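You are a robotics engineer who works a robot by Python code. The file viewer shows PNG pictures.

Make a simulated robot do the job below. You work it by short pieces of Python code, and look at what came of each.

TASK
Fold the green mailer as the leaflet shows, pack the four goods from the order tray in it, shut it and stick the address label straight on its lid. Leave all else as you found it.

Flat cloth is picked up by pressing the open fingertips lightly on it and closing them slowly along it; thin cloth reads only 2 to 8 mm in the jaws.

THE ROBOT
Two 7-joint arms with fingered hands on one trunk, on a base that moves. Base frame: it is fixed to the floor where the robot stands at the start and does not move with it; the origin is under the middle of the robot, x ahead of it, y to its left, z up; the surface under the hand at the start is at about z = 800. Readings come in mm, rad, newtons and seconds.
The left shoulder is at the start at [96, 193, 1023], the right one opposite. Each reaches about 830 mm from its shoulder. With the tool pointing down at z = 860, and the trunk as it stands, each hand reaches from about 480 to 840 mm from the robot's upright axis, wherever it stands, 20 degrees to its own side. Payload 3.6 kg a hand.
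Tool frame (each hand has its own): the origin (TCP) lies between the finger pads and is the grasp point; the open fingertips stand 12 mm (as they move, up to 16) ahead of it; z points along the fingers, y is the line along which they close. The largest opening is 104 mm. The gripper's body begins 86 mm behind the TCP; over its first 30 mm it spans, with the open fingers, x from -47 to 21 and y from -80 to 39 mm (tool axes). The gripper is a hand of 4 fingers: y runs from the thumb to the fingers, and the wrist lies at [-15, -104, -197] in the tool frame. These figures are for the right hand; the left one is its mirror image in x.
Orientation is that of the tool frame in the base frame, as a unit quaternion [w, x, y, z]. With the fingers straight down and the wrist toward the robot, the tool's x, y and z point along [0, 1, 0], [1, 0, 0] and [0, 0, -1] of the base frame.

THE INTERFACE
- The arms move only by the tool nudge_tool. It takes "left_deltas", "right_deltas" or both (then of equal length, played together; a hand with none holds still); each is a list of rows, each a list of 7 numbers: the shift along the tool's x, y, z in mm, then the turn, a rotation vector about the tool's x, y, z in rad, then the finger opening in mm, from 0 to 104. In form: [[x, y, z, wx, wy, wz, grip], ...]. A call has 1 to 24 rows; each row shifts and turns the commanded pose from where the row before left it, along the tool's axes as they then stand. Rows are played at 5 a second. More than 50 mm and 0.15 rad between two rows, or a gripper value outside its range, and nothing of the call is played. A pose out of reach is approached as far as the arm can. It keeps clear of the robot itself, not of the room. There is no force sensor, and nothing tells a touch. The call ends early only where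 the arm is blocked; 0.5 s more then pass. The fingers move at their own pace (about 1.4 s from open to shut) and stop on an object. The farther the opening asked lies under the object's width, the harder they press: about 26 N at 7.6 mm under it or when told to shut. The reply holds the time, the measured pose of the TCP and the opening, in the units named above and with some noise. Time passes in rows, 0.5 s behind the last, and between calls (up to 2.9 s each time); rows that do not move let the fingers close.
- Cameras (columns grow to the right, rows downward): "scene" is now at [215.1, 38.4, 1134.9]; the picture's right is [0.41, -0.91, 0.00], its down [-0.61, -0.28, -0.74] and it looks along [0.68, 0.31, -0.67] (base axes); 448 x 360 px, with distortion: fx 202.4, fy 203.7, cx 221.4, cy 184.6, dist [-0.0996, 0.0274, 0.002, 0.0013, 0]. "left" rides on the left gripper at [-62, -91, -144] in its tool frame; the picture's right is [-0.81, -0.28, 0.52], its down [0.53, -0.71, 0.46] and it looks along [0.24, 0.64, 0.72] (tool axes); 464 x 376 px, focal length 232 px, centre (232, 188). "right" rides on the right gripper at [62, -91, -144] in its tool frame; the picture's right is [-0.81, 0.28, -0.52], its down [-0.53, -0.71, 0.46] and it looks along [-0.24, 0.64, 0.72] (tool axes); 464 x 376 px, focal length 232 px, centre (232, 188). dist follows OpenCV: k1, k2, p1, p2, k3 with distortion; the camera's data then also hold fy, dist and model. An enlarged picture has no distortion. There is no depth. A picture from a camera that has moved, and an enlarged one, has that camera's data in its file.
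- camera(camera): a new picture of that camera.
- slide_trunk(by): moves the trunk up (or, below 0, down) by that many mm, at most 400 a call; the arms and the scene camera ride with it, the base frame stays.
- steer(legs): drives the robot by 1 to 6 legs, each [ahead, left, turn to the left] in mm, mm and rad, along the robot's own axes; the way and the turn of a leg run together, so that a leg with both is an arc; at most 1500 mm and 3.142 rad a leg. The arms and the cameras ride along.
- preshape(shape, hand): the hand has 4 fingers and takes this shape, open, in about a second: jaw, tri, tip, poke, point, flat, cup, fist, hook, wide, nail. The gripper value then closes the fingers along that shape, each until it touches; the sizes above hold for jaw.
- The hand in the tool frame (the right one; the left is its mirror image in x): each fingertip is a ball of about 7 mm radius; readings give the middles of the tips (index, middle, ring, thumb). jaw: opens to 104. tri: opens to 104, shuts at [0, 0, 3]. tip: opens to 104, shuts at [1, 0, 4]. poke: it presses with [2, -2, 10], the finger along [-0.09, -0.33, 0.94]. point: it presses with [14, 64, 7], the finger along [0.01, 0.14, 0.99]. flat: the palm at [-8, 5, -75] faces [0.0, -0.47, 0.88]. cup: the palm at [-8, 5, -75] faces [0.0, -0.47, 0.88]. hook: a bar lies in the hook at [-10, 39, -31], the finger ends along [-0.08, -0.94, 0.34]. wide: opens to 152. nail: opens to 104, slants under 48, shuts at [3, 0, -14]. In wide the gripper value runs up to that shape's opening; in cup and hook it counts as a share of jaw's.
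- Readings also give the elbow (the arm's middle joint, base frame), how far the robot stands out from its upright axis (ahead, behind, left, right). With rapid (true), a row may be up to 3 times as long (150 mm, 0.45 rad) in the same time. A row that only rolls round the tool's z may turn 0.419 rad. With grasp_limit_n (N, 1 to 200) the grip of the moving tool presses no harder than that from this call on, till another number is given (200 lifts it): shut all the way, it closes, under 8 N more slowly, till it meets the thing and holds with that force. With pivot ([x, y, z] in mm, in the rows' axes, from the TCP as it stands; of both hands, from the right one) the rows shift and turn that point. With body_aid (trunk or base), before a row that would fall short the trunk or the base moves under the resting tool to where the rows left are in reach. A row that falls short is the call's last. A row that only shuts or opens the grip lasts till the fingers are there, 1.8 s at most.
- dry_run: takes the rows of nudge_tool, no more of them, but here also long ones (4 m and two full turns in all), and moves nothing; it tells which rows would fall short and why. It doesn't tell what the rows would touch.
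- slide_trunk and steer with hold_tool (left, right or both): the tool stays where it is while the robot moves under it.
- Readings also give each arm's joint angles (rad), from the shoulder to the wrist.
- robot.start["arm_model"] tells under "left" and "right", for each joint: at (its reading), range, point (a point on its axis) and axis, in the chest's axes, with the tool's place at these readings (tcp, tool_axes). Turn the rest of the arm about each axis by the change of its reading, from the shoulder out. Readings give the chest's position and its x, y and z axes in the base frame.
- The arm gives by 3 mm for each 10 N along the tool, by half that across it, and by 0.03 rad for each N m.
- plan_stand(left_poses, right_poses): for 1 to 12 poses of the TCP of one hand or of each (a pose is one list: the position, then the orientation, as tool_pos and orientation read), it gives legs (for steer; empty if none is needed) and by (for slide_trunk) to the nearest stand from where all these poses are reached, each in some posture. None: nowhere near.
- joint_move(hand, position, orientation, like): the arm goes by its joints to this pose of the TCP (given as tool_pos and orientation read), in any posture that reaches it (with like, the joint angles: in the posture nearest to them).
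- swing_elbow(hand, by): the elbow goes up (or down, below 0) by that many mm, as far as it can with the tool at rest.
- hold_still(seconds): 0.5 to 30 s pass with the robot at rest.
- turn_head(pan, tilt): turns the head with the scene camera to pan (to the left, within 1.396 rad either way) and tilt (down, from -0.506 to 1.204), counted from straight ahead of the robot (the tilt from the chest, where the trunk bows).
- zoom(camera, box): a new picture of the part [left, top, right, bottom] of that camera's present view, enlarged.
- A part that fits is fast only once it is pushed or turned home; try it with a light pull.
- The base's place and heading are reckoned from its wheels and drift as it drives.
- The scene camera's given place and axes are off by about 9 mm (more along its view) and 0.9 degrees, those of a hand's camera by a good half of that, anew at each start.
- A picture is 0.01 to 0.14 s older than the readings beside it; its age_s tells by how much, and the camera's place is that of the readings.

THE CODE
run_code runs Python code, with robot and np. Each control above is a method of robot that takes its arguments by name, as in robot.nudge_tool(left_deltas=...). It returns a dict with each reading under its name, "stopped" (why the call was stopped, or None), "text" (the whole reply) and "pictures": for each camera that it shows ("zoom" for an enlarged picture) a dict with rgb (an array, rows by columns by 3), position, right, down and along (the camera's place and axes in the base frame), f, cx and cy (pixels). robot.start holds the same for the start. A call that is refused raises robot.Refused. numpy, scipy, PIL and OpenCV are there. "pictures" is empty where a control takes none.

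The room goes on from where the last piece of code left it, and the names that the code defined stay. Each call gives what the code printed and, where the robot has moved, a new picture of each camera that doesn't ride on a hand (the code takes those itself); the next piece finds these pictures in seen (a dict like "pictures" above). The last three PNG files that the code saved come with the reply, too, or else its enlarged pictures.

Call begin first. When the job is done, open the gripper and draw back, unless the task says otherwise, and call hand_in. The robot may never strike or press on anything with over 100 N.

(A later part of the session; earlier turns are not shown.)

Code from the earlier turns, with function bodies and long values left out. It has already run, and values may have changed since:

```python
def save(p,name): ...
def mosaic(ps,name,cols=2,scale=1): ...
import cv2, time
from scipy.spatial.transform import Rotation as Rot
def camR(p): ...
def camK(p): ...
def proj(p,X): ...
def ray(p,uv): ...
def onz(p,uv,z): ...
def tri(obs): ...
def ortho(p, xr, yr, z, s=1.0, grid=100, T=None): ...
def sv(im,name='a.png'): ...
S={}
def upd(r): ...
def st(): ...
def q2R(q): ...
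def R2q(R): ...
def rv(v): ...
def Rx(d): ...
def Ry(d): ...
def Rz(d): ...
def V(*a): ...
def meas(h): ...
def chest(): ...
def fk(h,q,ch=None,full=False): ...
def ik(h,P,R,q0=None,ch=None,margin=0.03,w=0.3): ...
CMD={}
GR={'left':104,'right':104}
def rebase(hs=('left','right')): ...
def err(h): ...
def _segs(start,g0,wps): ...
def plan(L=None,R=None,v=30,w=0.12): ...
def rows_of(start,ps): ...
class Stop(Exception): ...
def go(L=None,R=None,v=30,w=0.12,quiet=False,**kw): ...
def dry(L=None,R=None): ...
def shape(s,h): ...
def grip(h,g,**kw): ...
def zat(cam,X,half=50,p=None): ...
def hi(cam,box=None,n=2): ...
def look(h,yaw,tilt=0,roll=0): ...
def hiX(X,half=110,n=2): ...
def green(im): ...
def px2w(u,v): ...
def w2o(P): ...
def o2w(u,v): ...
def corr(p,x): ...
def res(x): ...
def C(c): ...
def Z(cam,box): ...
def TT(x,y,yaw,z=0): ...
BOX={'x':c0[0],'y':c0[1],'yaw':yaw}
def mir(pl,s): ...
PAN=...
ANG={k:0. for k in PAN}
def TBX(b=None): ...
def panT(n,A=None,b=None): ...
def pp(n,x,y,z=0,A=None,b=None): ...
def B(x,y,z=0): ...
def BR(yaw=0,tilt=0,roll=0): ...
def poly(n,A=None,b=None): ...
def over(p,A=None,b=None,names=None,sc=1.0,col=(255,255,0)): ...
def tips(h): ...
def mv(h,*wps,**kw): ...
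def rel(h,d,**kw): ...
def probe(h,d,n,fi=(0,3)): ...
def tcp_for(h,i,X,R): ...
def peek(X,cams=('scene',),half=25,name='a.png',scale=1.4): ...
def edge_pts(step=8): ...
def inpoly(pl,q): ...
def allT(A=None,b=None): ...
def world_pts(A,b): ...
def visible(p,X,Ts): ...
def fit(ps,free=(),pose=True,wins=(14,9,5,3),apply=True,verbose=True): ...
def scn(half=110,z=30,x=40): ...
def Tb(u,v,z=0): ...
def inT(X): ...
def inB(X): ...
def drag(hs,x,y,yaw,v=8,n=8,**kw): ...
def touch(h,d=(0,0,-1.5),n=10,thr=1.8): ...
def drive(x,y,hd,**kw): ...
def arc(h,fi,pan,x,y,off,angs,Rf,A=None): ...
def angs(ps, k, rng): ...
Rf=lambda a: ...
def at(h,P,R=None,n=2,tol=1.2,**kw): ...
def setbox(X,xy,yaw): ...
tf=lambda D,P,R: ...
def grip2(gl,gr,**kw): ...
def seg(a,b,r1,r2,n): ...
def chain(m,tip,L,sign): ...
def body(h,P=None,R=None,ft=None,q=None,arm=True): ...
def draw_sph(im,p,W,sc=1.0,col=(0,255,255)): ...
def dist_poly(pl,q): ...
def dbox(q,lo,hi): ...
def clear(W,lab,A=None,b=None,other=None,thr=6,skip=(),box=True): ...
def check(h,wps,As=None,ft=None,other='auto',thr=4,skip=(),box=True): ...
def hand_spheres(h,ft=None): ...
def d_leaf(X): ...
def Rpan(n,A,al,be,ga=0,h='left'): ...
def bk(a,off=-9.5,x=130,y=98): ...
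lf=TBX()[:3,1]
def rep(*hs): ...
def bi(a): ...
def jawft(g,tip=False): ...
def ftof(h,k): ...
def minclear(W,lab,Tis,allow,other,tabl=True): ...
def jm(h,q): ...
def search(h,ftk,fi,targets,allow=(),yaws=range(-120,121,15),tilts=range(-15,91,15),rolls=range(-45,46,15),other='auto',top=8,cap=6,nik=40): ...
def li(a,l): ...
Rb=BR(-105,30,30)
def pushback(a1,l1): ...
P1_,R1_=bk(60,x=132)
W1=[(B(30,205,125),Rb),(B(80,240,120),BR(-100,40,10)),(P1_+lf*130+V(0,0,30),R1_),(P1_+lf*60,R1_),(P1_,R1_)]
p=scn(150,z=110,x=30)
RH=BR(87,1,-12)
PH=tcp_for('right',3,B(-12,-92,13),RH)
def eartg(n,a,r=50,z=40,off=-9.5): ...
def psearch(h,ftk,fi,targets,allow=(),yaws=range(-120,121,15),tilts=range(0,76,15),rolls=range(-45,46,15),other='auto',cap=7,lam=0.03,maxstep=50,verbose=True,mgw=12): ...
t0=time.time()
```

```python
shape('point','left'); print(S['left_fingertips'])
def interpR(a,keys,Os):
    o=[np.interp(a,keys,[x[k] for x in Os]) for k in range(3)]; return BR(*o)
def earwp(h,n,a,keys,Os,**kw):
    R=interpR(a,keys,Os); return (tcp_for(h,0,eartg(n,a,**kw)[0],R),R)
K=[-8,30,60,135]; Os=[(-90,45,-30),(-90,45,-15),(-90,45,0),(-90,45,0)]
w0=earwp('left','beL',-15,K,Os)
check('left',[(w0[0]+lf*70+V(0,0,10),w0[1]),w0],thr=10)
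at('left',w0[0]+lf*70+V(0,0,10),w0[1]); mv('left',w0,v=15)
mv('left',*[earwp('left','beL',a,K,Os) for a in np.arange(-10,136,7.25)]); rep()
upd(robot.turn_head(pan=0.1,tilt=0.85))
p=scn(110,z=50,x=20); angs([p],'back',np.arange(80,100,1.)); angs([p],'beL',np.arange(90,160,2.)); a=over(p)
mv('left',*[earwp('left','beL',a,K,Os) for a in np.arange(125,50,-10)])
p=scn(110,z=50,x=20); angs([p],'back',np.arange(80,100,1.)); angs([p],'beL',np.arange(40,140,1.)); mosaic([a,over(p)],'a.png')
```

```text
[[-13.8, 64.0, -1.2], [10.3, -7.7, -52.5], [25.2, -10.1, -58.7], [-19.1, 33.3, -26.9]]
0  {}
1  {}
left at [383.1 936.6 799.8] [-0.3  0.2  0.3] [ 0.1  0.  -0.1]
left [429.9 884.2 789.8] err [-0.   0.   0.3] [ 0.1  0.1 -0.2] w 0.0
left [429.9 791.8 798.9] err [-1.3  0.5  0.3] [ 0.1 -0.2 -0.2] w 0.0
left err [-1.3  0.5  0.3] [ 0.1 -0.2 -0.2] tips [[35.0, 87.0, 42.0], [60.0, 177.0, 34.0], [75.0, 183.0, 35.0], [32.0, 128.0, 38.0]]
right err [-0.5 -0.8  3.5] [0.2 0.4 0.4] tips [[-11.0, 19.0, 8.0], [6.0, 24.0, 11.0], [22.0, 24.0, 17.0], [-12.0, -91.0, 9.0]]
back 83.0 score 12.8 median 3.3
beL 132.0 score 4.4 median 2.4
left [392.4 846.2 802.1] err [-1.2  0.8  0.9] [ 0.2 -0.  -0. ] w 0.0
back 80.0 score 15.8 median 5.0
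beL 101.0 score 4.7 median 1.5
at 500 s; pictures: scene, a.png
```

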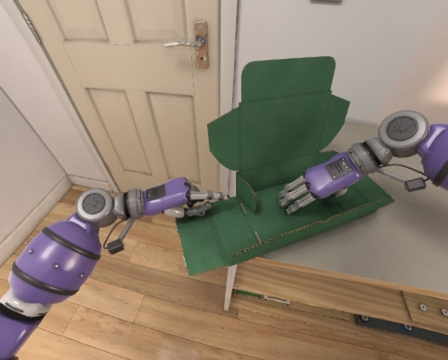

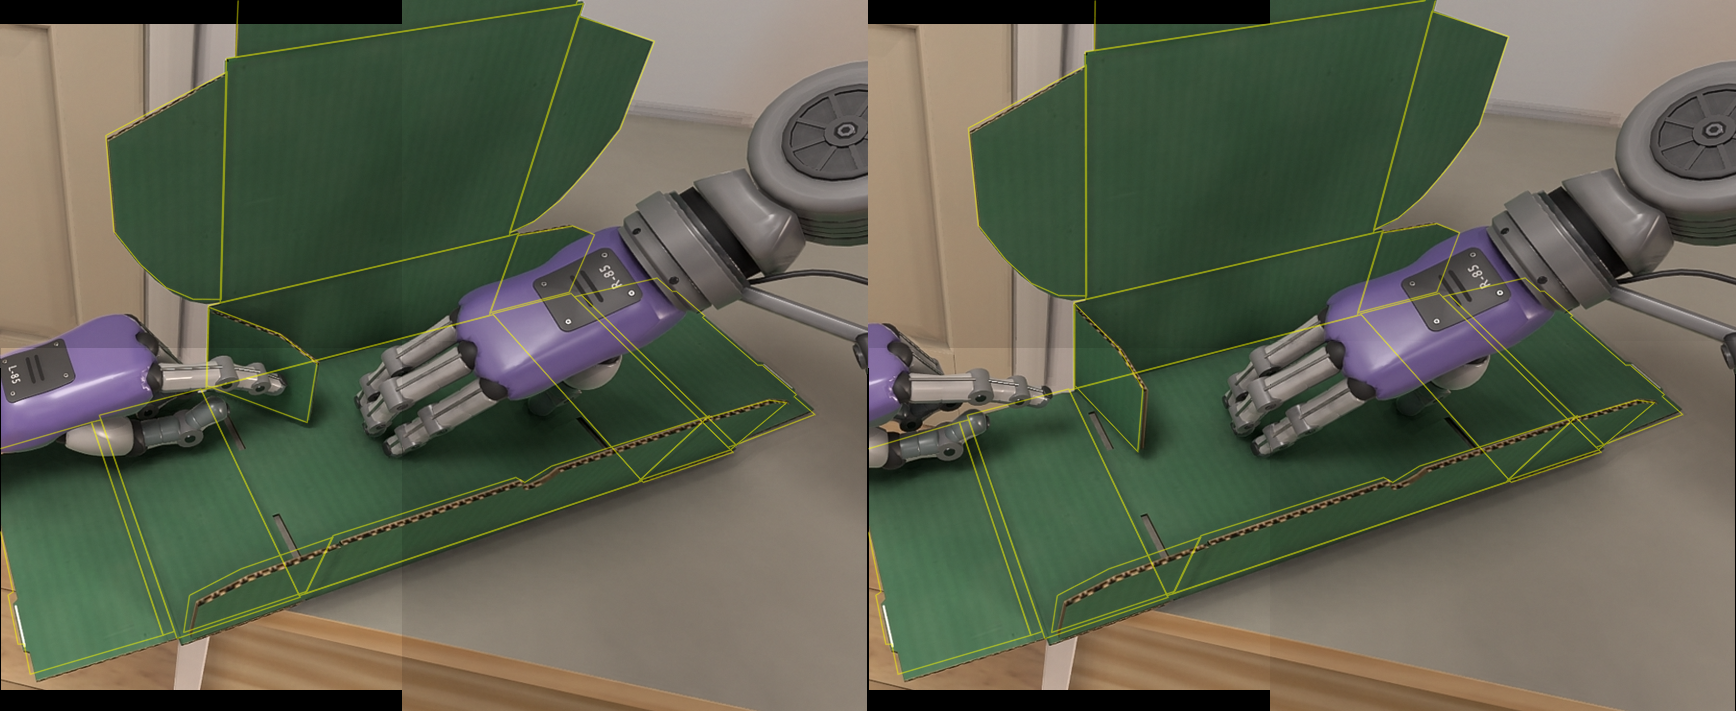

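```python
mv('left',(CMD['left'][0]+lf*90+V(0,0,50),),v=25)
for i in range(3):
    p=scn(135,z=70,x=20); fit([p],['front','back','lid','beL','feL'],wins=(7,5,3)); print(S['time'])
    if i<2: upd(robot.hold_still(seconds=30))
sv(over(p,sc=1.3))
```

```text
left [331.7 912.9 852. ] err [-2.1  0.3  0.8] [ 0.2 -0.  -0. ] w 0.0
{'x': 480.1, 'y': 658.7, 'yaw': 42.7, 'front': 88.5, 'back': 79.4, 'lid': -1.0, 'beL': 99.6, 'feL': -1.9} n 306 med 0.38
503.0
{'x': 480.2, 'y': 658.6, 'yaw': 42.7, 'front': 88.4, 'back': 79.3, 'lid': -0.9, 'beL': 99.5, 'feL': -1.8} n 305 med 0.37
536.1
{'x': 480.3, 'y': 658.5, 'yaw': 42.7, 'front': 88.4, 'back': 79.4, 'lid': -0.9, 'beL': 99.6, 'feL': -1.8} n 305 med 0.38
569.0
at 571 s; pictures: scene, a.png
```

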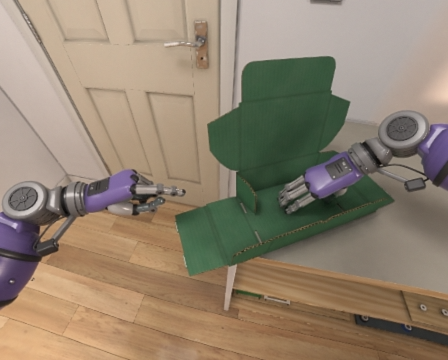

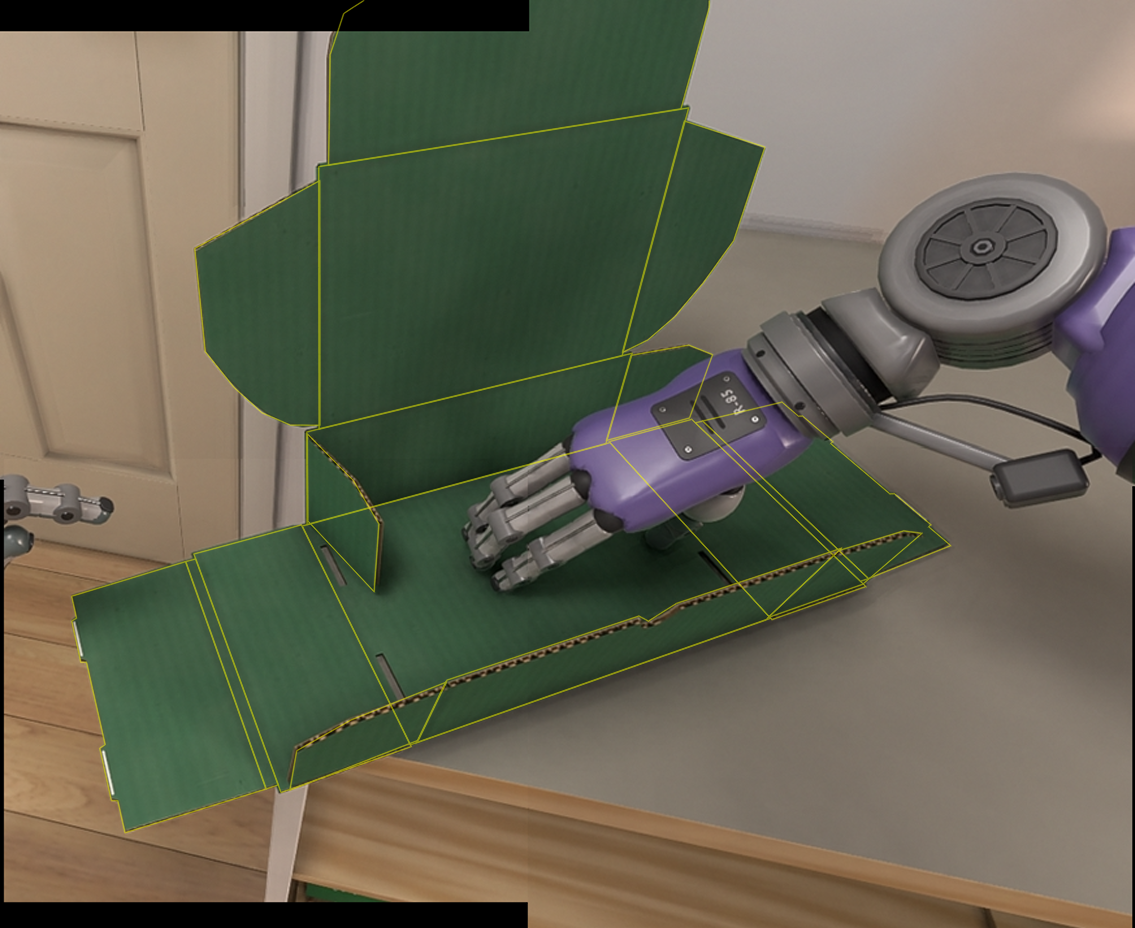

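```python
ANG['feL']=0
Os=psearch('left','point',0,[eartg('feL',a) for a in(-15,30,60,90,122)],allow=[('t0','feL'),('t3','feL')],yaws=range(-120,-29,15),tilts=(30,45,60),lam=0.06)
K=[-15,30,60,90,122]
w0=earwp('left','feL',-15,K,Os); fw=TBX()[:3,0]; lf=TBX()[:3,1]
W0=[(w0[0]+lf*60+V(0,0,90)+fw*30,w0[1]),(w0[0]+lf*50+V(0,0,10),w0[1]),w0]
check('left',W0,thr=10); dry(L=W0+[earwp('left','feL',a,K,Os) for a in K[1:]])
```

```text
0 (-105, 60, 45) ik 0 clr 3.8 f0-feL mg 0.34
1 (-105, 45, 15) ik 0 clr 5.7 f0-feL mg 0.30
2 (-105, 45, 15) ik 0 clr 6.8 f3-inL mg 0.37
3 (-105, 45, 15) ik 0 clr 7.1 f3-inL mg 0.42
4 (-105, 45, 15) ik 0 clr 7.1 f3-spL mg 0.45
0  {}
1  {}
2  {'f2-inL': 3.2, 't2-inL': 8.8}
every row is in reach
left fingertips at the last pose, as now bent (base frame): [[391.0, 709.0, 843.0], [355.0, 796.0, 838.0], [364.0, 809.0, 841.0], [363.0, 740.0, 838.0]]
at 574 s; pictures: scene
```

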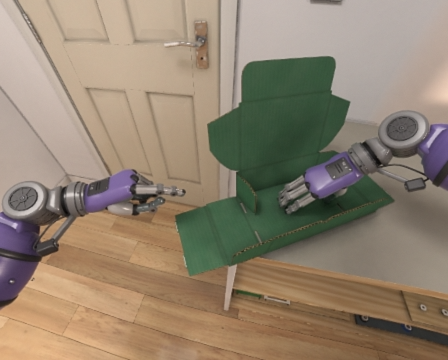

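```python
mv('left',W0[0],v=25); at('left',*W0[1]); mv('left',w0,v=15)
mv('left',*[earwp('left','feL',a,K,Os,z=43) for a in np.linspace(-10,123,20)]); rep()
p=scn(110,z=50,x=20); angs([p],'feL',np.arange(90,160,2.)); a=over(p)
mv('left',*[earwp('left','feL',a,K,Os,z=43) for a in np.arange(115,50,-10)])
mv('left',(CMD['left'][0]+lf*60+V(0,0,60)+fw*40,),v=25)
p=scn(135,z=70,x=20); angs([p],'feL',np.arange(40,140,1.)); fit([p,hi('left')],['front','back','lid','beL','feL'],wins=(7,5,3)); mosaic([a,over(p)],'a.png')
```

```text
left [269.  813.5 882.3] err [-0.7  0.5  1.2] [-0.   0.   0.3] w 0.0
left at [253.1 785.2 799.8] [-1.3 -0.1 -1.3] [-0.2  0.1 -0.1]
left [287.1 748.6 790.6] err [-1.2  0.1 -0.5] [-0.2  0.1 -0.1] w 0.0
left [381.3 755.3 802.9] err [-1.8 -0.3 -0.8] [ 0.1 -0.  -0.2] w 0.0
left err [-1.8 -0.3 -0.8] [ 0.1 -0.  -0.2] tips [[-33.0, 96.0, 45.0], [0.0, 184.0, 39.0], [14.0, 189.0, 42.0], [-31.0, 138.0, 39.0]]
right err [-0.8 -0.3  3.7] [0.2 0.1 0.1] tips [[-9.0, 21.0, 6.0], [8.0, 26.0, 11.0], [24.0, 25.0, 18.0], [-10.0, -89.0, 10.0]]
feL 126.0 score 4.2 median 2.0
left [335.1 789.8 801.5] err [-1.6  0.2 -0. ] [ 0.3 -0.1 -0.1] w 95.9
left [323.6 861.7 861. ] err [-1.8  0.9 -0.5] [ 0.2 -0.  -0.2] w 95.9
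feL 91.0 score 4.6 median 1.3
{'x': 480.8, 'y': 658.3, 'yaw': 42.6, 'front': 86.3, 'back': 79.2, 'lid': -0.4, 'beL': 99.5, 'feL': 89.7} n 437 med 0.48
at 598 s; pictures: scene, a.png
```

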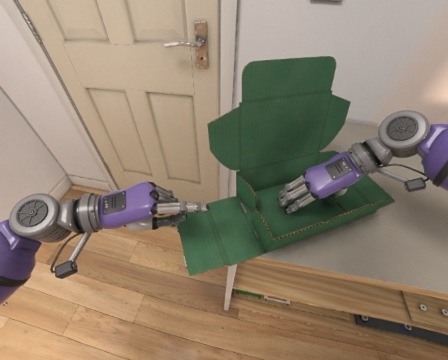

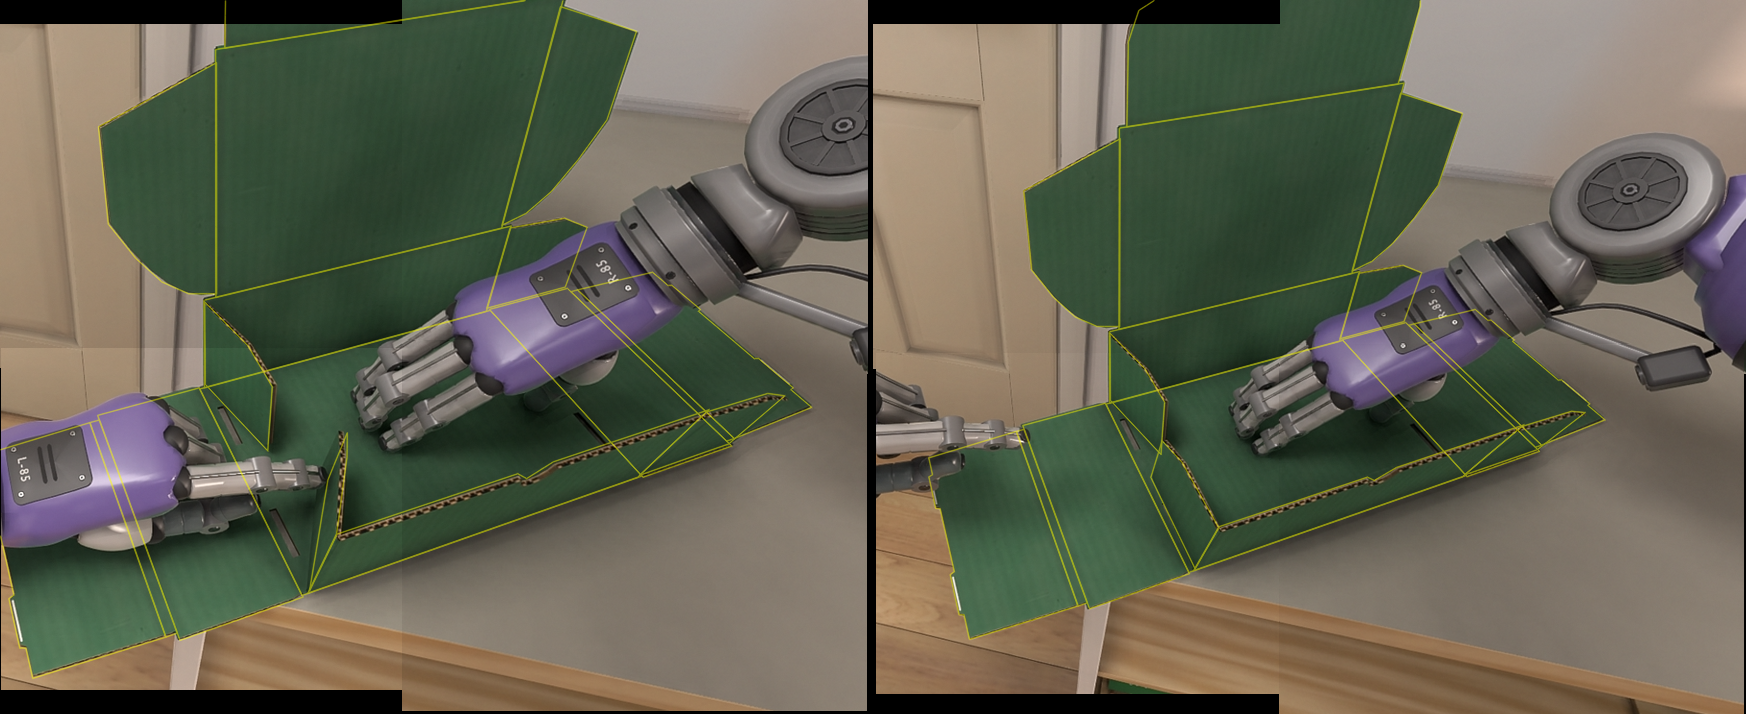

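```python
Os=psearch('left','point',0,[eartg('beL',a,r=58,z=48,off=9) for a in(112,80)],allow=[('t0','beL')],yaws=range(-120,-14,15),tilts=(-15,0,15,30,45),lam=0.1)
K=[112,80]
```

```text
0 (-75, -15, 15) ik 0 clr 4.7 f0-beL mg 0.47
1 (-75, -15, 15) ik 0 clr 7.6 f0-beL mg 0.35
at 598 s; pictures: none, as the robot has not moved
```

```python
kw=dict(r=58,z=48,off=9); K=[80,112]
w0=earwp('left','beL',114,K,Os,**kw)
W0=[(w0[0]+V(0,0,75)+lf*70-fw*30,w0[1]),(w0[0]+V(0,0,55)-fw*10,w0[1]),w0]
check('left',W0,thr=8)
mv('left',W0[0],v=25); at('left',*W0[1]); mv('left',w0,v=10)
mv('left',*[earwp('left','beL',a,K,Os,**kw) for a in np.linspace(110,80,8)])
p=scn(110,z=50,x=20); angs([p],'beL',np.arange(60,110,1.)); a=over(p)
mv('left',earwp('left','beL',110,K,Os,**kw),W0[1],W0[0],v=15)
p=scn(135,z=70,x=20); angs([p],'beL',np.arange(60,120,1.)); fit([p],['front','back','lid','beL','feL'],wins=(7,5,3)); mosaic([a,over(p)],'a.png')
```

```text
0  {}
1  {}
2  {}
left [338.7 815.9 952.3] err [-0.7 -1.7 -0.1] [ 0.2 -0.1 -0.1] w 95.9
left at [401.6 779.5 932.9] [ 0.1 -0.2  0.5] [-0.2  0.1 -0.2]
left [410.4 784.3 877. ] err [ 1.5 -2.2 -0.4] [-0.1  0.1 -0.2] w 95.9
left [380.8 803.3 879.4] err [ 1.  -1.3  0.3] [-0.2 -0.  -0.3] w 95.9
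beL 82.0 score 3.7 median 1.4
left [339.4 816.9 952.5] err [ 0.  -0.7  0.1] [-0.3 -0.1 -0.3] w 95.9
beL 90.0 score 4.1 median 1.5
{'x': 481.0, 'y': 658.2, 'yaw': 42.6, 'front': 86.3, 'back': 79.5, 'lid': -1.1, 'beL': 91.1, 'feL': 89.6} n 287 med 0.33
at 618 s; pictures: scene, a.png
```

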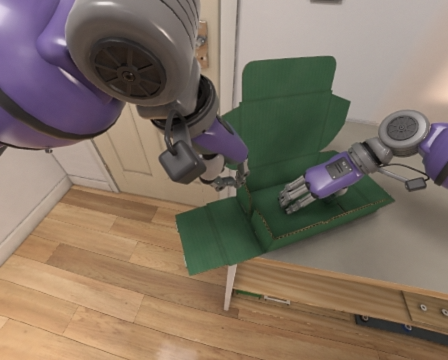

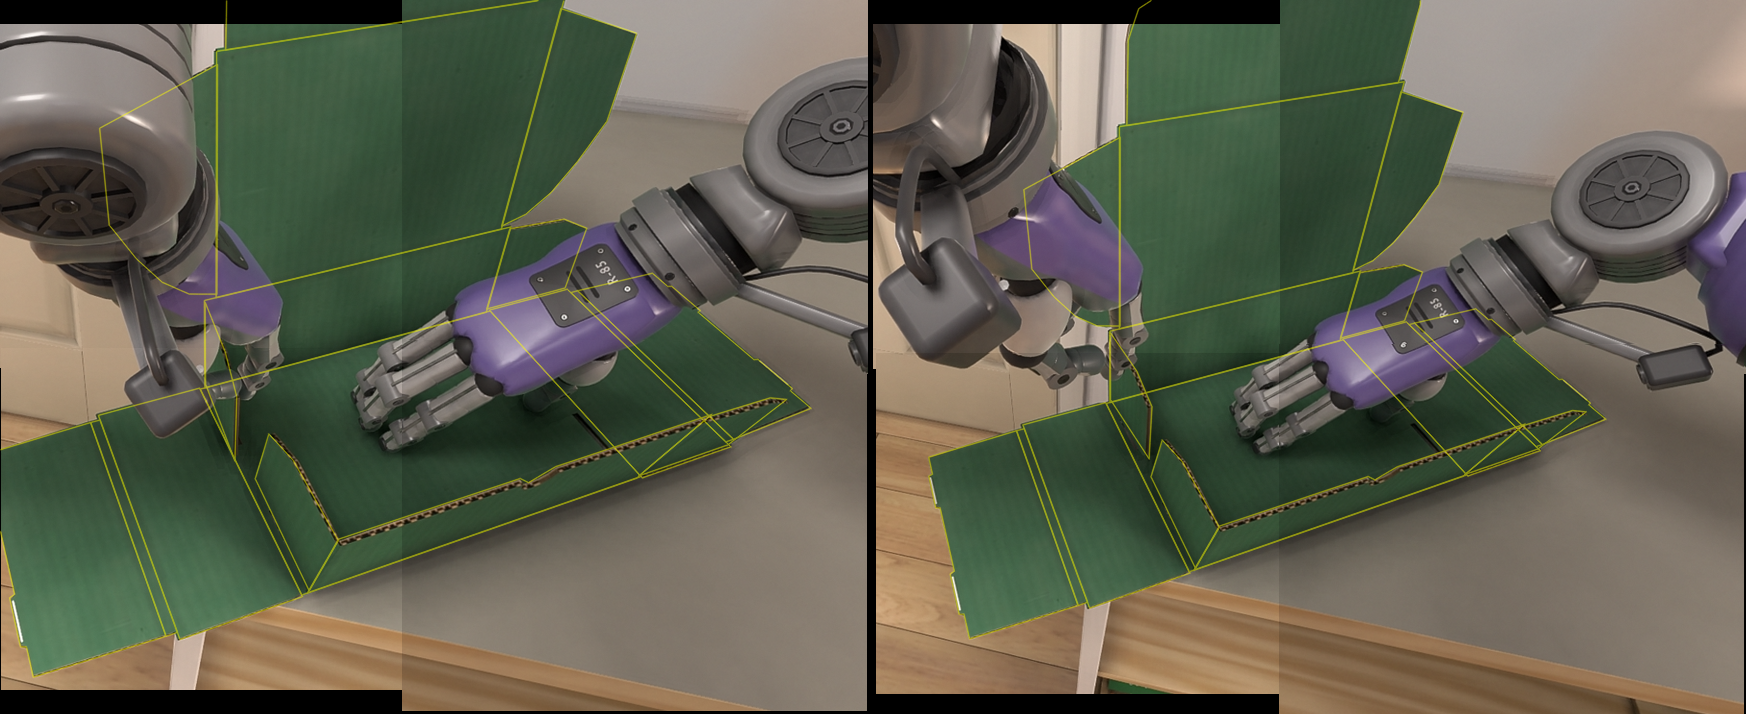

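```python
mv('left',W0[1],v=20); mv('left',earwp('left','beL',106,K,Os,**kw),v=10)
mv('left',*[earwp('left','beL',a,K,Os,**kw) for a in np.linspace(100,75,6)])
mv('left',earwp('left','beL',106,K,Os,**kw),W0[1],W0[0],v=15)
def sidetg(s,a,y=175,x=0,off=-9.5,A=None):
    A={**(A or {}),'out'+s:a}; return pp(('out' if y<191 else 'in')+s,x,y*(1 if s=='L' else -1),off,A),A
Os=psearch('left','point',0,[sidetg('L',a,250,10) for a in(-5,20,45)],allow=[('t0','inL')],yaws=range(-120,-29,15),tilts=(45,60,75,90,105),lam=0.1)
```

```text
left [401.5 778.5 932.5] err [-0.  -1.2  0.1] [-0.   0.1 -0.1] w 95.9
left [401.9 787.4 878.7] err [ 0.8 -1.   0.7] [-0.2  0.  -0.1] w 95.9
left [376.6 806.2 878.8] err [ 0.2 -1.6 -0.1] [-0.2  0.  -0.1] w 95.9
left [340.2 816.8 953.5] err [ 0.8 -0.8  1.1] [-0.3 -0.1 -0.1] w 95.9
0 (-60, 105, 0) ik 0 clr 1.8 f0-inL mg 0.32
1 (-60, 105, 0) ik 0 clr 8.0 t0-inL mg 0.55
2 (-60, 105, 0) ik 0 clr 8.0 t0-inL mg 0.75
at 629 s; pictures: scene
```

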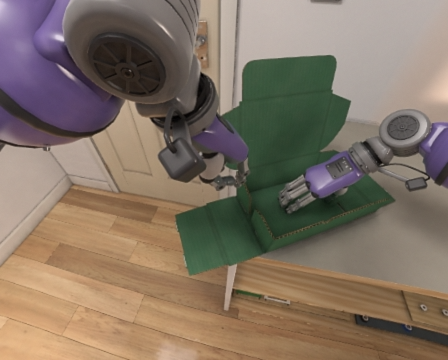

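```python
mv('left',(B(30,330,110),BR(-70,22)),v=25)
shape('flat','left'); rel('right',(0,0,-2),quiet=True)
Rs_=BR(-70,24)
def sw(h,s,a,y,x=5,off=-9.5,R=None,A=None): 
    R=Rs_ if R is None else R; return (tcp_for(h,1,sidetg(s,a,y,x,off,A)[0],R),R)
W0=[sw('left','L',0,310,off=60),sw('left','L',0,300,off=-25),sw('left','L',0,252,off=-25)]
check('left',W0,thr=10); check('left',[sw('left','L',a,250) for a in(0,25,50)],[{'outL':a} for a in (0,25,50)]); dry(L=W0+[sw('left','L',50,250)])
```

```text
left [315.9 857.7 934.9] err [ 36.2 -63.6  23.4] [18.8 14.9 -2.7] w 95.9
0 ik9 {}
1  {}
2  {'f0-inL': 0.7, 'f1-inL': 9.9, 't0-inL': 8.5}
0  {'f0-inL': -6.1, 'f1-inL': -5.6, 't0-inL': -7.0, 't1-inL': -2.8, 't2-inL': 1.8}
1 ik16 {'f0-inL': -4.7, 'f1-inL': 2.6, 't0-inL': -1.9, 't1-inL': 0.0}
2 ik44 {'t0-inL': 2.3, 't1-inL': 0.0}
left hand would fall short: row 1, 2, 3, 4 (row 1: joint 4 at its end (1 is at the shoulder); short by 141.0 mm and 0.035 rad; the last pose is in reach with the trunk moved by 100.0 mm; with body_aid the robot looks for a place from which the rows are in reach)
left fingertips at the last pose, as now bent (base frame): [[344.0, 749.0, 874.0], [365.0, 763.0, 873.0], [369.0, 785.0, 880.0], [293.0, 744.0, 890.0]]
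at 635 s; pictures: scene
```

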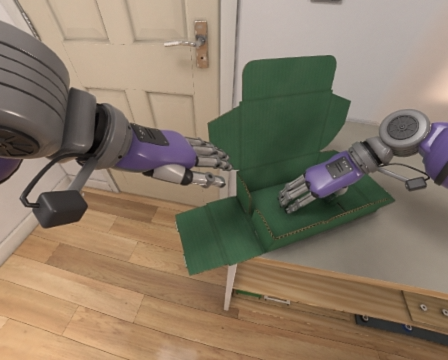

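```python
_go0=go
def go(L=None,R=None,v=30,w=0.12,quiet=False,lim=14,**kw):
    poses=plan(L,R,v,w); n=len(next(iter(poses.values())))
    for i in range(0,n,24):
        args={h+'_deltas':rows_of(CMD[h],ps[i:i+24]) for h,ps in poses.items()}
        r=upd(robot.nudge_tool(**args,**kw)); S['last']=r
        for h,ps in poses.items():
            e=ps[i:i+24][-1]; CMD[h]=(e[0],e[1]); GR[h]=e[2]
        bad=[h for h in poses if np.linalg.norm(err(h)[0])>lim or np.linalg.norm(err(h)[1])>5]
        if r['stopped'] or bad:
            print('STOPPED',r['stopped'],{h:(meas(h)[0],err(h)) for h in poses}); print([l for l in r['text'].split('\n') if l.split(':')[0] not in S])
            rebase(poses.keys()); raise Stop(r['stopped'])
    if not quiet:
        for h in poses: print(h,meas(h)[0],'err',err(h)[0].round(1),err(h)[1].round(1),'w',S[h+'_width'])
    return r
rebase(['left'])
Rs_=BR(-100,26)
W0=[sw('left','L',0,300,x=20,off=70),sw('left','L',0,298,x=20,off=-28),sw('left','L',0,254,x=20,off=-28)]
check('left',W0,thr=10); check('left',[sw('left','L',a,252,20) for a in(0,25,50)],[{'outL':a} for a in (0,25,50)]); dry(L=W0+[sw('left','L',50,252,20)])
```

```text
0  {}
1  {}
2  {}
0  {'f1-inL': -4.5, 'f2-inL': -0.9, 't0-inL': -2.1, 't1-inL': -2.5, 't2-inL': 0.7}
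1  {'f1-inL': 3.8, 't1-inL': 0.0}
2  {'t1-inL': 0.0}
left hand would fall short: row 1 (row 1: joint 4 at its end (1 is at the shoulder); short by 170.0 mm and 0.628 rad; another posture of the arm reaches the last pose; with body_aid the robot looks for a place from which the rows are in reach)
left fingertips at the last pose, as now bent (base frame): [[328.0, 824.0, 898.0], [353.0, 827.0, 898.0], [366.0, 846.0, 898.0], [280.0, 847.0, 901.0]]
at 637 s; pictures: scene
```

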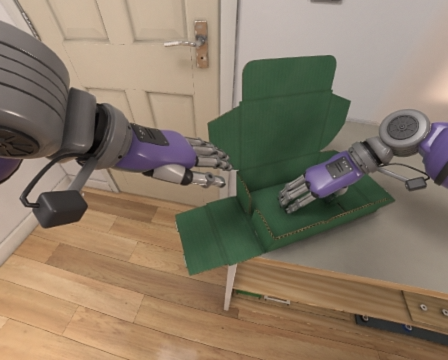

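```python
Pc=CMD['left'][0].copy()
W1=[(Pc+fw*25+lf*10,BR(-85,10)),(Pc+fw*45+lf*70+V(0,0,-20),Rs_)]+W0
check('left',W1,thr=10); dry(L=W1+[sw('left','L',50,252,20)])
```

```text
0  {}
1  {}
2  {}
3  {}
4  {}
every row is in reach
left fingertips at the last pose, as now bent (base frame): [[328.0, 824.0, 898.0], [353.0, 827.0, 898.0], [366.0, 846.0, 898.0], [280.0, 847.0, 901.0]]
at 640 s; pictures: scene
```

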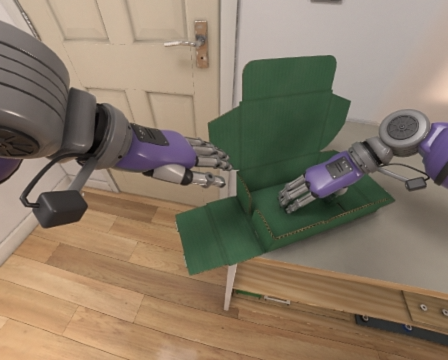

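```python
mv('left',*W1[:3],v=25); at('left',*W1[3]); mv('left',W1[4],v=12)
mv('left',*[sw('left','L',a,250,20) for a in np.linspace(-5,50,12)]); rep()
p=scn(150,z=60,x=20); ANG['outL']=45; fit([p],['outL','spL','inL']); a=over(p)
mv('left',*[sw('left','L',a,250,20) for a in np.linspace(42,0,6)])
p=scn(150,z=60,x=20); ANG.update(spL=0,inL=0); angs([p],'outL',np.arange(0,50,1.)); fit([p],['outL','inL','beL','feL','front','back'],wins=(7,5,3)); mosaic([a,over(p)],'a.png')
```

```text
left [238.5 959.2 807.5] err [ 1.9 -0.2  0.2] [-0.1  0.   0.2] w 95.9
left at [236.9 957.5 709.7] [-1.  -0.4  0.4] [-0.1  0.   0.2]
left [266.2 927.1 709.3] err [-1.5  1.6 -0. ] [-0.   0.   0.2] w 95.9
left [296.1 893.3 831.3] err [-1.2 -0.  -0.7] [ 0.  -0.1  0.1] w 95.9
left err [-1.2 -0.  -0.7] [ 0.  -0.1  0.1] tips [[-1.0, 227.0, 94.0], [18.0, 211.0, 92.0], [42.0, 217.0, 94.0], [-23.0, 277.0, 98.0]]
right err [0.4 0.2 4.9] [-0.4 -0.3  0.1] tips [[-8.0, 26.0, 7.0], [9.0, 26.0, 9.0], [25.0, 26.0, 16.0], [-10.0, -87.0, 9.0]]
{'x': 481.3, 'y': 658.0, 'yaw': 42.7, 'outL': 47.4, 'spL': -4.2, 'inL': 15.8} n 346 med 0.41
left [270.2 923.  739.7] err [-0.4 -0.2 -0.3] [-0.   0.1  0.3] w 95.9
outL 28.0 score 12.5 median 2.2
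{'x': 480.9, 'y': 658.3, 'yaw': 42.7, 'outL': 26.9, 'inL': 1.3, 'beL': 90.9, 'feL': 89.8, 'front': 86.4, 'back': 79.6} n 328 med 0.39
at 661 s; pictures: scene, a.png
```

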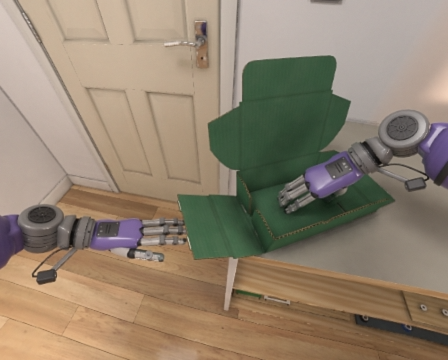

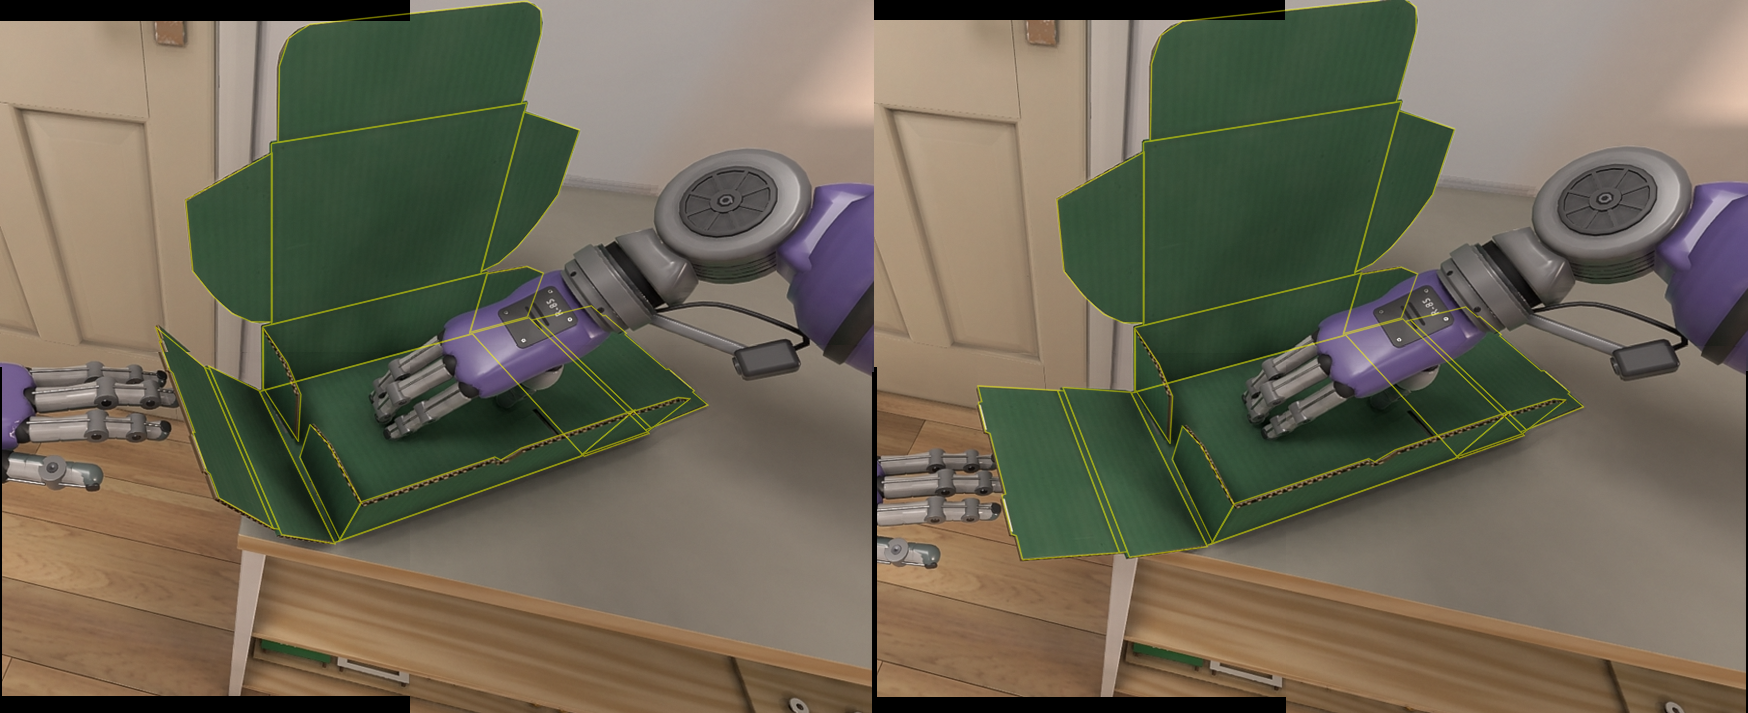

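```python
ANG['inL']=0
mv('left',(CMD['left'][0]+lf*60,),(CMD['left'][0]+lf*70+fw*20+V(0,0,170),BR(-95,15)),v=25)
shape('jaw','left'); grip('left',44)
mv('right',(CMD['right'][0]+V(0,0,90),),(V(420,470,960),look(0,60,5)),v=25); grip('right',44)
t=Tb(-470,-150); drive(t[0],t[1],0.195+0.05)
p=scn(120,z=60,x=20); fit([p],['outL','front','back'],wins=(14,9,5,3)); sv(over(p))
def twopinch(yy=68,ro=18,yl=0,yr=0):
    return (pp('front',-128,yy,-0.7),BR(yl,90-ANG['front'],-ro)),(pp('front',-128,-yy,-0.7),BR(yr,90-ANG['front'],ro))
(PL,RL),(PR,RR)=twopinch()
t=Tb(135,-195); D=TBX({'x':t[0],'y':t[1],'yaw':-14})@np.linalg.inv(TBX())
check('left',[(PL+V(0,0,60),RL),(PL,)],other=None); check('right',[(PR+V(0,0,60),RR),(PR,)],other=body('left',PL,RL)[0])
dry(L=[(PL+V(0,0,60),RL),(PL,),tf(D,PL,RL)],R=[(PR+V(0,0,60),RR),(PR,),tf(D,PR,RR)]); print(inB(CMD['left'][0]))
```

```text
left [238.1 986.3 910.7] err [ 0.2 -1.9  0.7] [ 0.2 -0.   0.1] w 95.9
right [419.8 467.8 960.3] err [-0.2 -2.2  0.3] [-0.4  0.2 -0.1] w 104.0
robot [-107.7, 519.4, 0.247] None
{'x': 480.9, 'y': 657.5, 'yaw': 42.8, 'outL': 27.1, 'front': 84.3, 'back': 79.6} n 357 med 0.41
0  {}
1  {'f2-feL': 0.6}
0  {}
1  {}
left hand would fall short: row 1 (row 1: joint 4 at its end (1 is at the shoulder); short by 164.0 mm and 0.995 rad; another posture of the arm reaches the last pose; with body_aid the robot looks for a place from which the rows are in reach)
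left fingertips at the last pose, as now bent (base frame): [[454.0, 669.0, 853.0], [459.0, 684.0, 848.0], [464.0, 700.0, 847.0], [399.0, 689.0, 846.0]]
right fingertips at the last pose, as now bent (base frame): [[425.0, 550.0, 854.0], [422.0, 534.0, 849.0], [419.0, 517.0, 846.0], [367.0, 558.0, 847.0]]
[-84.406 349.49  108.443]
at 677 s; pictures: scene, a.png
```

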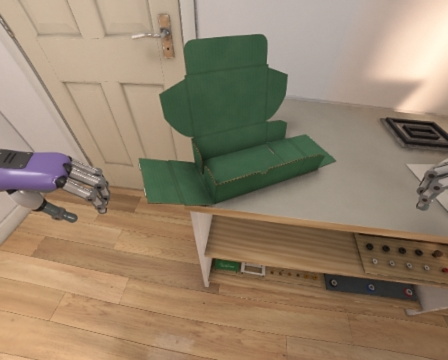

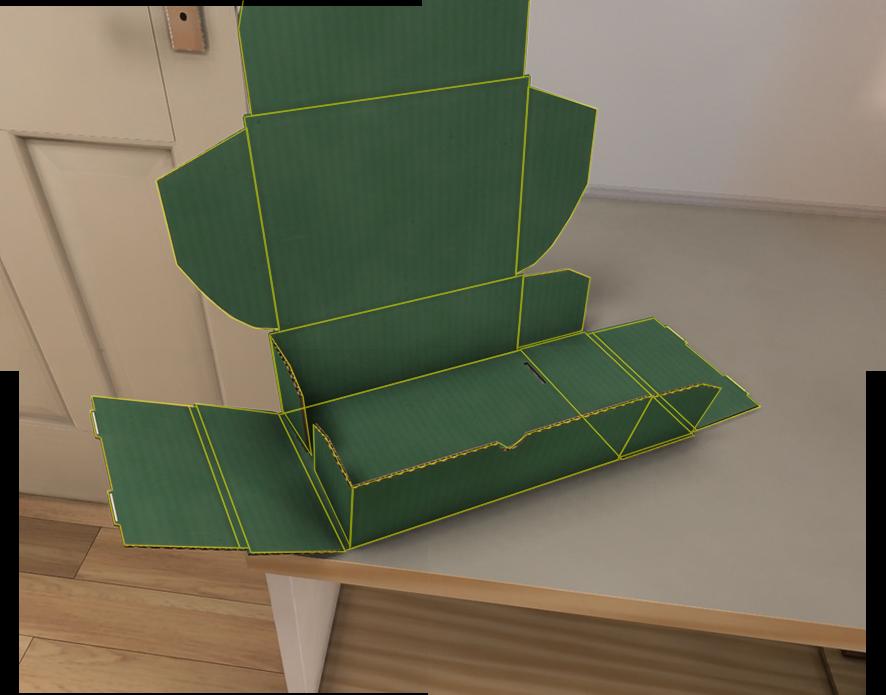

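```python
def dry_ok(h,wps):
    poses=plan(**{('L' if h=='left' else 'R'):wps},v=1e4,w=3.0); rows=rows_of(CMD[h],poses[h])
    t=robot.dry_run(**{h+'_deltas':rows[:24]})['text']; return t.startswith('every row'),t.split('\n')[0]
def transit(h,P,R,need=12,v=30,doit=True,box=True,pad=None,fine=True):
    o='left' if h=='right' else 'right'; oth=body(o)[0]; hs=hand_spheres(h); q0=np.array(S[h+'_joint angles']); q1,e=ik(h,P,R,q0)
    if e>1: q1,e=ik(h,P,R,np.array([1.5,0.7,-1,1.6,1,-1,0.5]))
    if e>1: raise Stop('goal out of reach %.0f'%e)
    Tis={n:np.linalg.inv(T) for n,T in allT().items()} if box else {}
    Pa,Ra=CMD[h]; ts=np.linspace(0,1,13)[1:]; d=Rot.from_matrix(Ra.T@R).as_rotvec()
    lin=[(Pa+(P-Pa)*t,Ra@rv(d*t)) for t in ts]; jo=[fk(h,q0+(q1-q0)*t) for t in ts]; jo[-1]=(P,R)
    m0=minclear(*body(h),Tis,(),oth)[0]; m1=minclear(*body(h,P,R,hs,q1),Tis,(),oth)[0]
    hd=S['robot x, y, heading'][2]; side=V(-np.sin(hd),np.cos(hd),0)*(1 if h=='left' else -1); back=-V(np.cos(hd),np.sin(hd),0); up=V(0,0,1); best=None
    for bump in [V(0,0,0),up*40,side*50,up*90,back*50,up*60+side*70,up*60+back*60,side*110,up*150,up*110+side*110,up*120+back*90,up*220]:
        for base in (lin,jo):
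            wps=[(p+bump*min(1,2*np.sin(np.pi*t))**1,r) for (p,r),t in zip(base,ts)]; q=q0; sc=1e3; who=''
            for (p,r),t in zip(wps,ts):
                q,e=ik(h,p,r,q); m,w_=minclear(*body(h,p,r,hs,q),Tis,(),oth); m-=min(need,m0+60*t-2,m1+60*(1-t)-2)
                if e>1: m,w_=-50,'ik'
                if m<sc: sc,who=m,w_
                if sc<0: break
            if best is None or sc>best[0]: best=(sc,who)
            if sc>=0:
                ok,txt=dry_ok(h,wps)
                if ok:
                    if doit:
                        mv(h,*wps,v=v,w=0.14,quiet=True)
                        if fine: at(h,P,R)
                    return wps
                else: best=(0,txt)
    raise Stop('no transit '+str(best))
(PL,RL),(PR,RR)=twopinch(64)
transit('left',PL+V(0,0,55),RL); transit('right',PR+V(0,0,55),RR)
dry(L=[(PL,),tf(D,PL,RL)],R=[(PR,),tf(D,PR,RR)])
```

```text
left at [376.1 647.7 907.2] [-0.9 -0.9 -0.4] [-0.2  0.1  0. ]
right at [463.3 554.2 907.1] [-0.6 -0.4 -0.5] [ 0.3 -0.3 -0.1]
left hand would fall short: row 2 (row 2: the arm would meet the robot's body; short by 38.0 mm and 0.628 rad; another posture of the arm reaches the last pose; with body_aid the robot looks for a place from which the rows are in reach)
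left fingertips at the last pose, as now bent (base frame): [[453.0, 663.0, 853.0], [458.0, 679.0, 848.0], [463.0, 695.0, 847.0], [398.0, 683.0, 846.0]]
right fingertips at the last pose, as now bent (base frame): [[428.0, 552.0, 853.0], [424.0, 536.0, 848.0], [421.0, 519.0, 845.0], [369.0, 560.0, 846.0]]
at 690 s; pictures: scene
```

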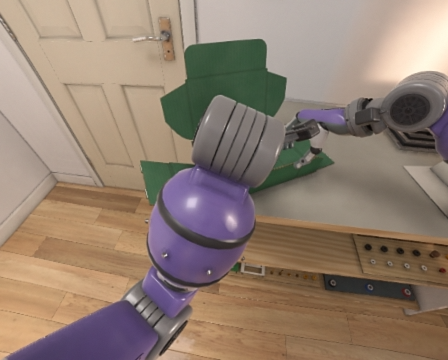

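```python
def dragD(x,y,yaw,tt): return TBX({'x':BOX['x']+(x-BOX['x'])*tt,'y':BOX['y']+(y-BOX['y'])*tt,'yaw':BOX['yaw']+(yaw-BOX['yaw'])*tt})@np.linalg.inv(TBX())
Ds=[dragD(t[0],t[1],-14,tt) for tt in np.linspace(0,1,9)]
dry(L=[tf(D,PL,RL) for D in Ds],R=[tf(D,PR,RR) for D in Ds])
print(minclear(*body('left'),{},(),body('right')[0]))
```

```text
left hand would fall short: row 5, 6, 7, 8, 9 (row 5: the arm would meet the robot's body; short by 8.0 mm and 0.14 rad; another posture of the arm reaches the last pose; with body_aid the robot looks for a place from which the rows are in reach)
left fingertips at the last pose, as now bent (base frame): [[453.0, 663.0, 853.0], [458.0, 679.0, 848.0], [463.0, 695.0, 847.0], [398.0, 683.0, 846.0]]
right fingertips at the last pose, as now bent (base frame): [[428.0, 552.0, 853.0], [425.0, 536.0, 848.0], [422.0, 519.0, 845.0], [370.0, 560.0, 846.0]]
(np.float64(44.21960121472054), 'cam-other')
at 690 s; pictures: scene
```

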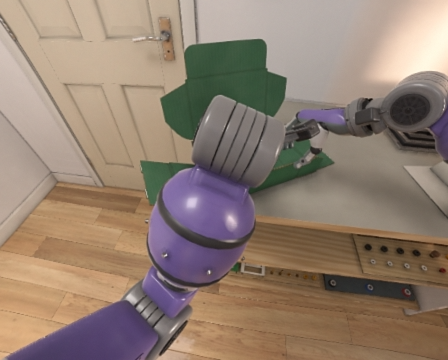

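```python
go(L=[(PL,)],R=[(PR,)],v=10)
print(grip2(0,0,grasp_limit_n=12))
b0=dict(BOX)
for tt in (0.25,0.5,0.75,1.0):
    drag(['left','right'],b0['x']+(t[0]-b0['x'])*tt,b0['y']+(t[1]-b0['y'])*tt,b0['yaw']+(-14-b0['yaw'])*tt,v=8,n=4,lim=6)
grip2(44,44)
go(L=[(CMD['left'][0]+V(0,0,60),),(V(400,800,970),look(0,-50,10))],R=[(CMD['right'][0]+V(0,0,60),),(V(350,330,960),look(0,20,10))])
p=scn(125,z=60,x=20); fit([p],['outL','front','back'],wins=(14,9,5,3)); sv(over(p)); print(inT(B(0,0)),inT(B(-71,-269)))
```

```text
left [376.6 648.4 852.2] err [-0.4 -0.2 -0.4] [-0.2  0.1  0. ] w 44.1
right [464.  555.4 851.7] err [ 0.1  0.8 -0.9] [ 0.3 -0.3 -0.1] w 43.8
(0.0, 0.7)
left [381.1 659.3 852.6] err [ 0.3  0.6 -0. ] [-0.2 -0.1  0.2] w 0.0
right [443.4 545.8 851.8] err [ 1.4 -0.5 -0.8] [ 0.2 -0.1  0.2] w 0.6
STOPPED None {'left': (array([382.8, 662.8, 852.7]), (array([-8.053, -4.901,  0.071]), array([ 0.049, -0.243,  8.894]))), 'right': (array([427.8, 542.3, 852.4]), (array([ 5.153, -1.412, -0.229]), array([-0.081, -0.71 ,  3.569])))}
[]
Traceback (most recent call last):
  File "code82", line 5, in <module>
    drag(['left','right'],b0['x']+(t[0]-b0['x'])*tt,b0['y']+(t[1]-b0['y'])*tt,b0['yaw']+(-14-b0['yaw'])*tt,v=8,n=4,lim=6)
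    ~~~~^^^^^^^^^^^^^^^^^^^^^^^^^^^^^^^^^^^^^^^^^^^^^^^^^^^^^^^^^^^^^^^^^^^^^^^^^^^^^^^^^^^^^^^^^^^^^^^^^^^^^^^^^^^^^^^^^
  File "code26", line 12, in drag
    go(L=W.get('left'),R=W.get('right'),v=v,**kw); BOX.update(x=x,y=y,yaw=yaw)
    ~~^^^^^^^^^^^^^^^^^^^^^^^^^^^^^^^^^^^^^^^^^^^
  File "code76", line 12, in go
    rebase(poses.keys()); raise Stop(r['stopped'])
                          ^^^^^^^^^^^^^^^^^^^^^^^^
Stop: None
at 696 s; pictures: scene
```

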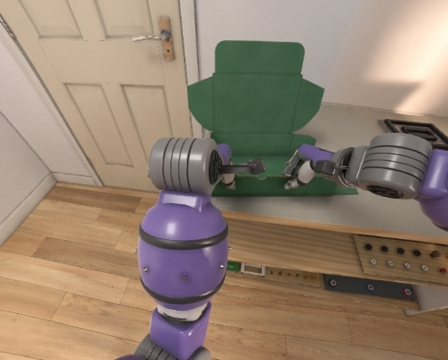

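```python
print(S['last']['text'])
```

```text
time: 696.4
left_tool_pos: [382.8, 662.8, 852.7]
left_orientation: [0.159, 0.549, 0.819, -0.043]
left_width: 0.0
left_shape: jaw
left_fingertips: [[-4.9, 5.3, 3.2], [11.0, 5.5, 3.4], [28.0, 6.1, 1.4], [-0.3, -7.8, 2.2]]
left_joint angles: [0.813, -0.342, -0.237, 2.185, 2.868, 1.667, -2.834]
left_elbow: [43.3, 641.7, 815.0]
left hand out of reach, approached as far as the arm can: row 3 (row 3: the arm would meet the robot's body; short by 4.0 mm and 0.07 rad)
right_tool_pos: [427.8, 542.3, 852.4]
right_orientation: [-0.092, 0.573, 0.803, 0.135]
right_width: 0.4
right_shape: jaw
right_fingertips: [[5.0, 4.7, 3.1], [-11.8, 5.0, 3.0], [-28.3, 6.4, 1.4], [-0.3, -8.1, 3.0]]
right_joint angles: [1.895, 1.014, -1.524, 2.162, 0.724, -0.956, 1.405]
right_elbow: [257.4, 155.6, 1047.1]
left joints allow a turn about the tool's z of: [0.0, 0.0]
right joints allow a turn about the tool's z of: [1.92, -0.524]
trunk travel left (down, up): [-324.0, 212.0]
robot x, y, heading: [-107.8, 519.3, 0.247]
stands out: [574.0, 279.0, 261.0, 505.0]
chest position: [-46.4, 533.8, 1103.6]
chest axes: [[0.8126, 0.2066, -0.545], [-0.2464, 0.9692, -0.0001], [0.5282, 0.1344, 0.8384]]
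head pan, tilt: [0.098, 0.848]
at 696 s; pictures: none, as the robot has not moved
```

```python
setbox((meas('left')[0]+meas('right')[0])/2,(-81,0),np.degrees(np.arctan2(45,120.5)))
grip2(44,44)
mv('left',(CMD['left'][0]+V(0,0,70),),v=15)
print(S['left_joint angles'])
Pg=V(260,900,1000); Rg=look(0,20,10)
print(dry_ok('left',[(CMD['left'][0]+V(-20,100,50),),(Pg,Rg)]))
```

```text
left [382.4 662.4 921.5] err [-0.4 -0.4 -1.2] [-0.2  0.1  0.1] w 42.6
[1.023, -0.356, -0.244, 2.217, 2.85, 1.908, -2.812]
(False, 'left hand would fall short: row 1, 2 (row 1: joint 2, 5, 6, 7 at its end (1 is at the shoulder); short by 52.0 mm and 0.0 rad; another posture of the arm reaches the last pose; with body_aid the robot looks for a place from which the rows are in reach)')
at 700 s; pictures: scene
```

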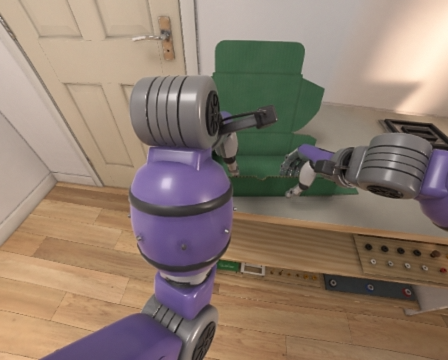

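```python
mv('right',(CMD['right'][0]+V(0,0,70),),(V(380,380,960),look(0,30,10)),v=25)
upd(robot.steer(legs=[[-330,0,0]])); rebase(); st()
hd=S['robot x, y, heading']; RB=lambda x,y,z: V(S['robot x, y, heading'][0],S['robot x, y, heading'][1],0)+Rz(np.degrees(S['robot x, y, heading'][2]))@V(x,y,z)
Pg=RB(480,300,970); Rg=look(0,np.degrees(hd[2])-30,10)
q,e=ik('left',Pg,Rg,np.array([1.8,1.0,-1.1,1.9,1.4,-1.0,0.2])); print(q,e)
r=upd(robot.joint_move(hand='left',position=list(map(float,Pg)),orientation=R2q(Rg),like=list(map(float,q)))); rebase(); st(); print(S['left_joint angles'])
```

```text
right [380.1 381.7 959.8] err [ 0.1  1.7 -0.2] [0.4 0.4 0.3] w 42.5
time 704.0; stopped None; left_tool_pos [55.2, 580.7, 922.0]; left_orientation [0.161, 0.548, 0.82, -0.043]; left_width 42.6; right_tool_pos [54.2, 299.2, 959.8]; right_orientation [0.039, 0.496, 0.864, 0.077]; right_width 42.5; robot x, y, heading [-437.4, 435.7, 0.25]; chest position [-373.2, 451.4, 1104.4]; trunk travel left (down, up) [-324.0, 212.0]; 
[ 1.465  1.572 -0.709  2.11   1.645 -0.905  0.027] 0.00023241307741871662
time 708.4; stopped None; left_tool_pos [-46.6, 845.8, 970.7]; left_orientation [0.068, 0.794, 0.602, 0.052]; left_width 43.0; right_tool_pos [55.2, 299.6, 958.5]; right_orientation [0.038, 0.496, 0.864, 0.077]; right_width 42.5; robot x, y, heading [-437.4, 435.7, 0.25]; chest position [-371.2, 452.2, 1102.6]; trunk travel left (down, up) [-324.0, 212.0]; 
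[1.388, 1.574, -0.62, 2.114, 1.648, -0.915, 0.031]
at 708 s; pictures: scene
```

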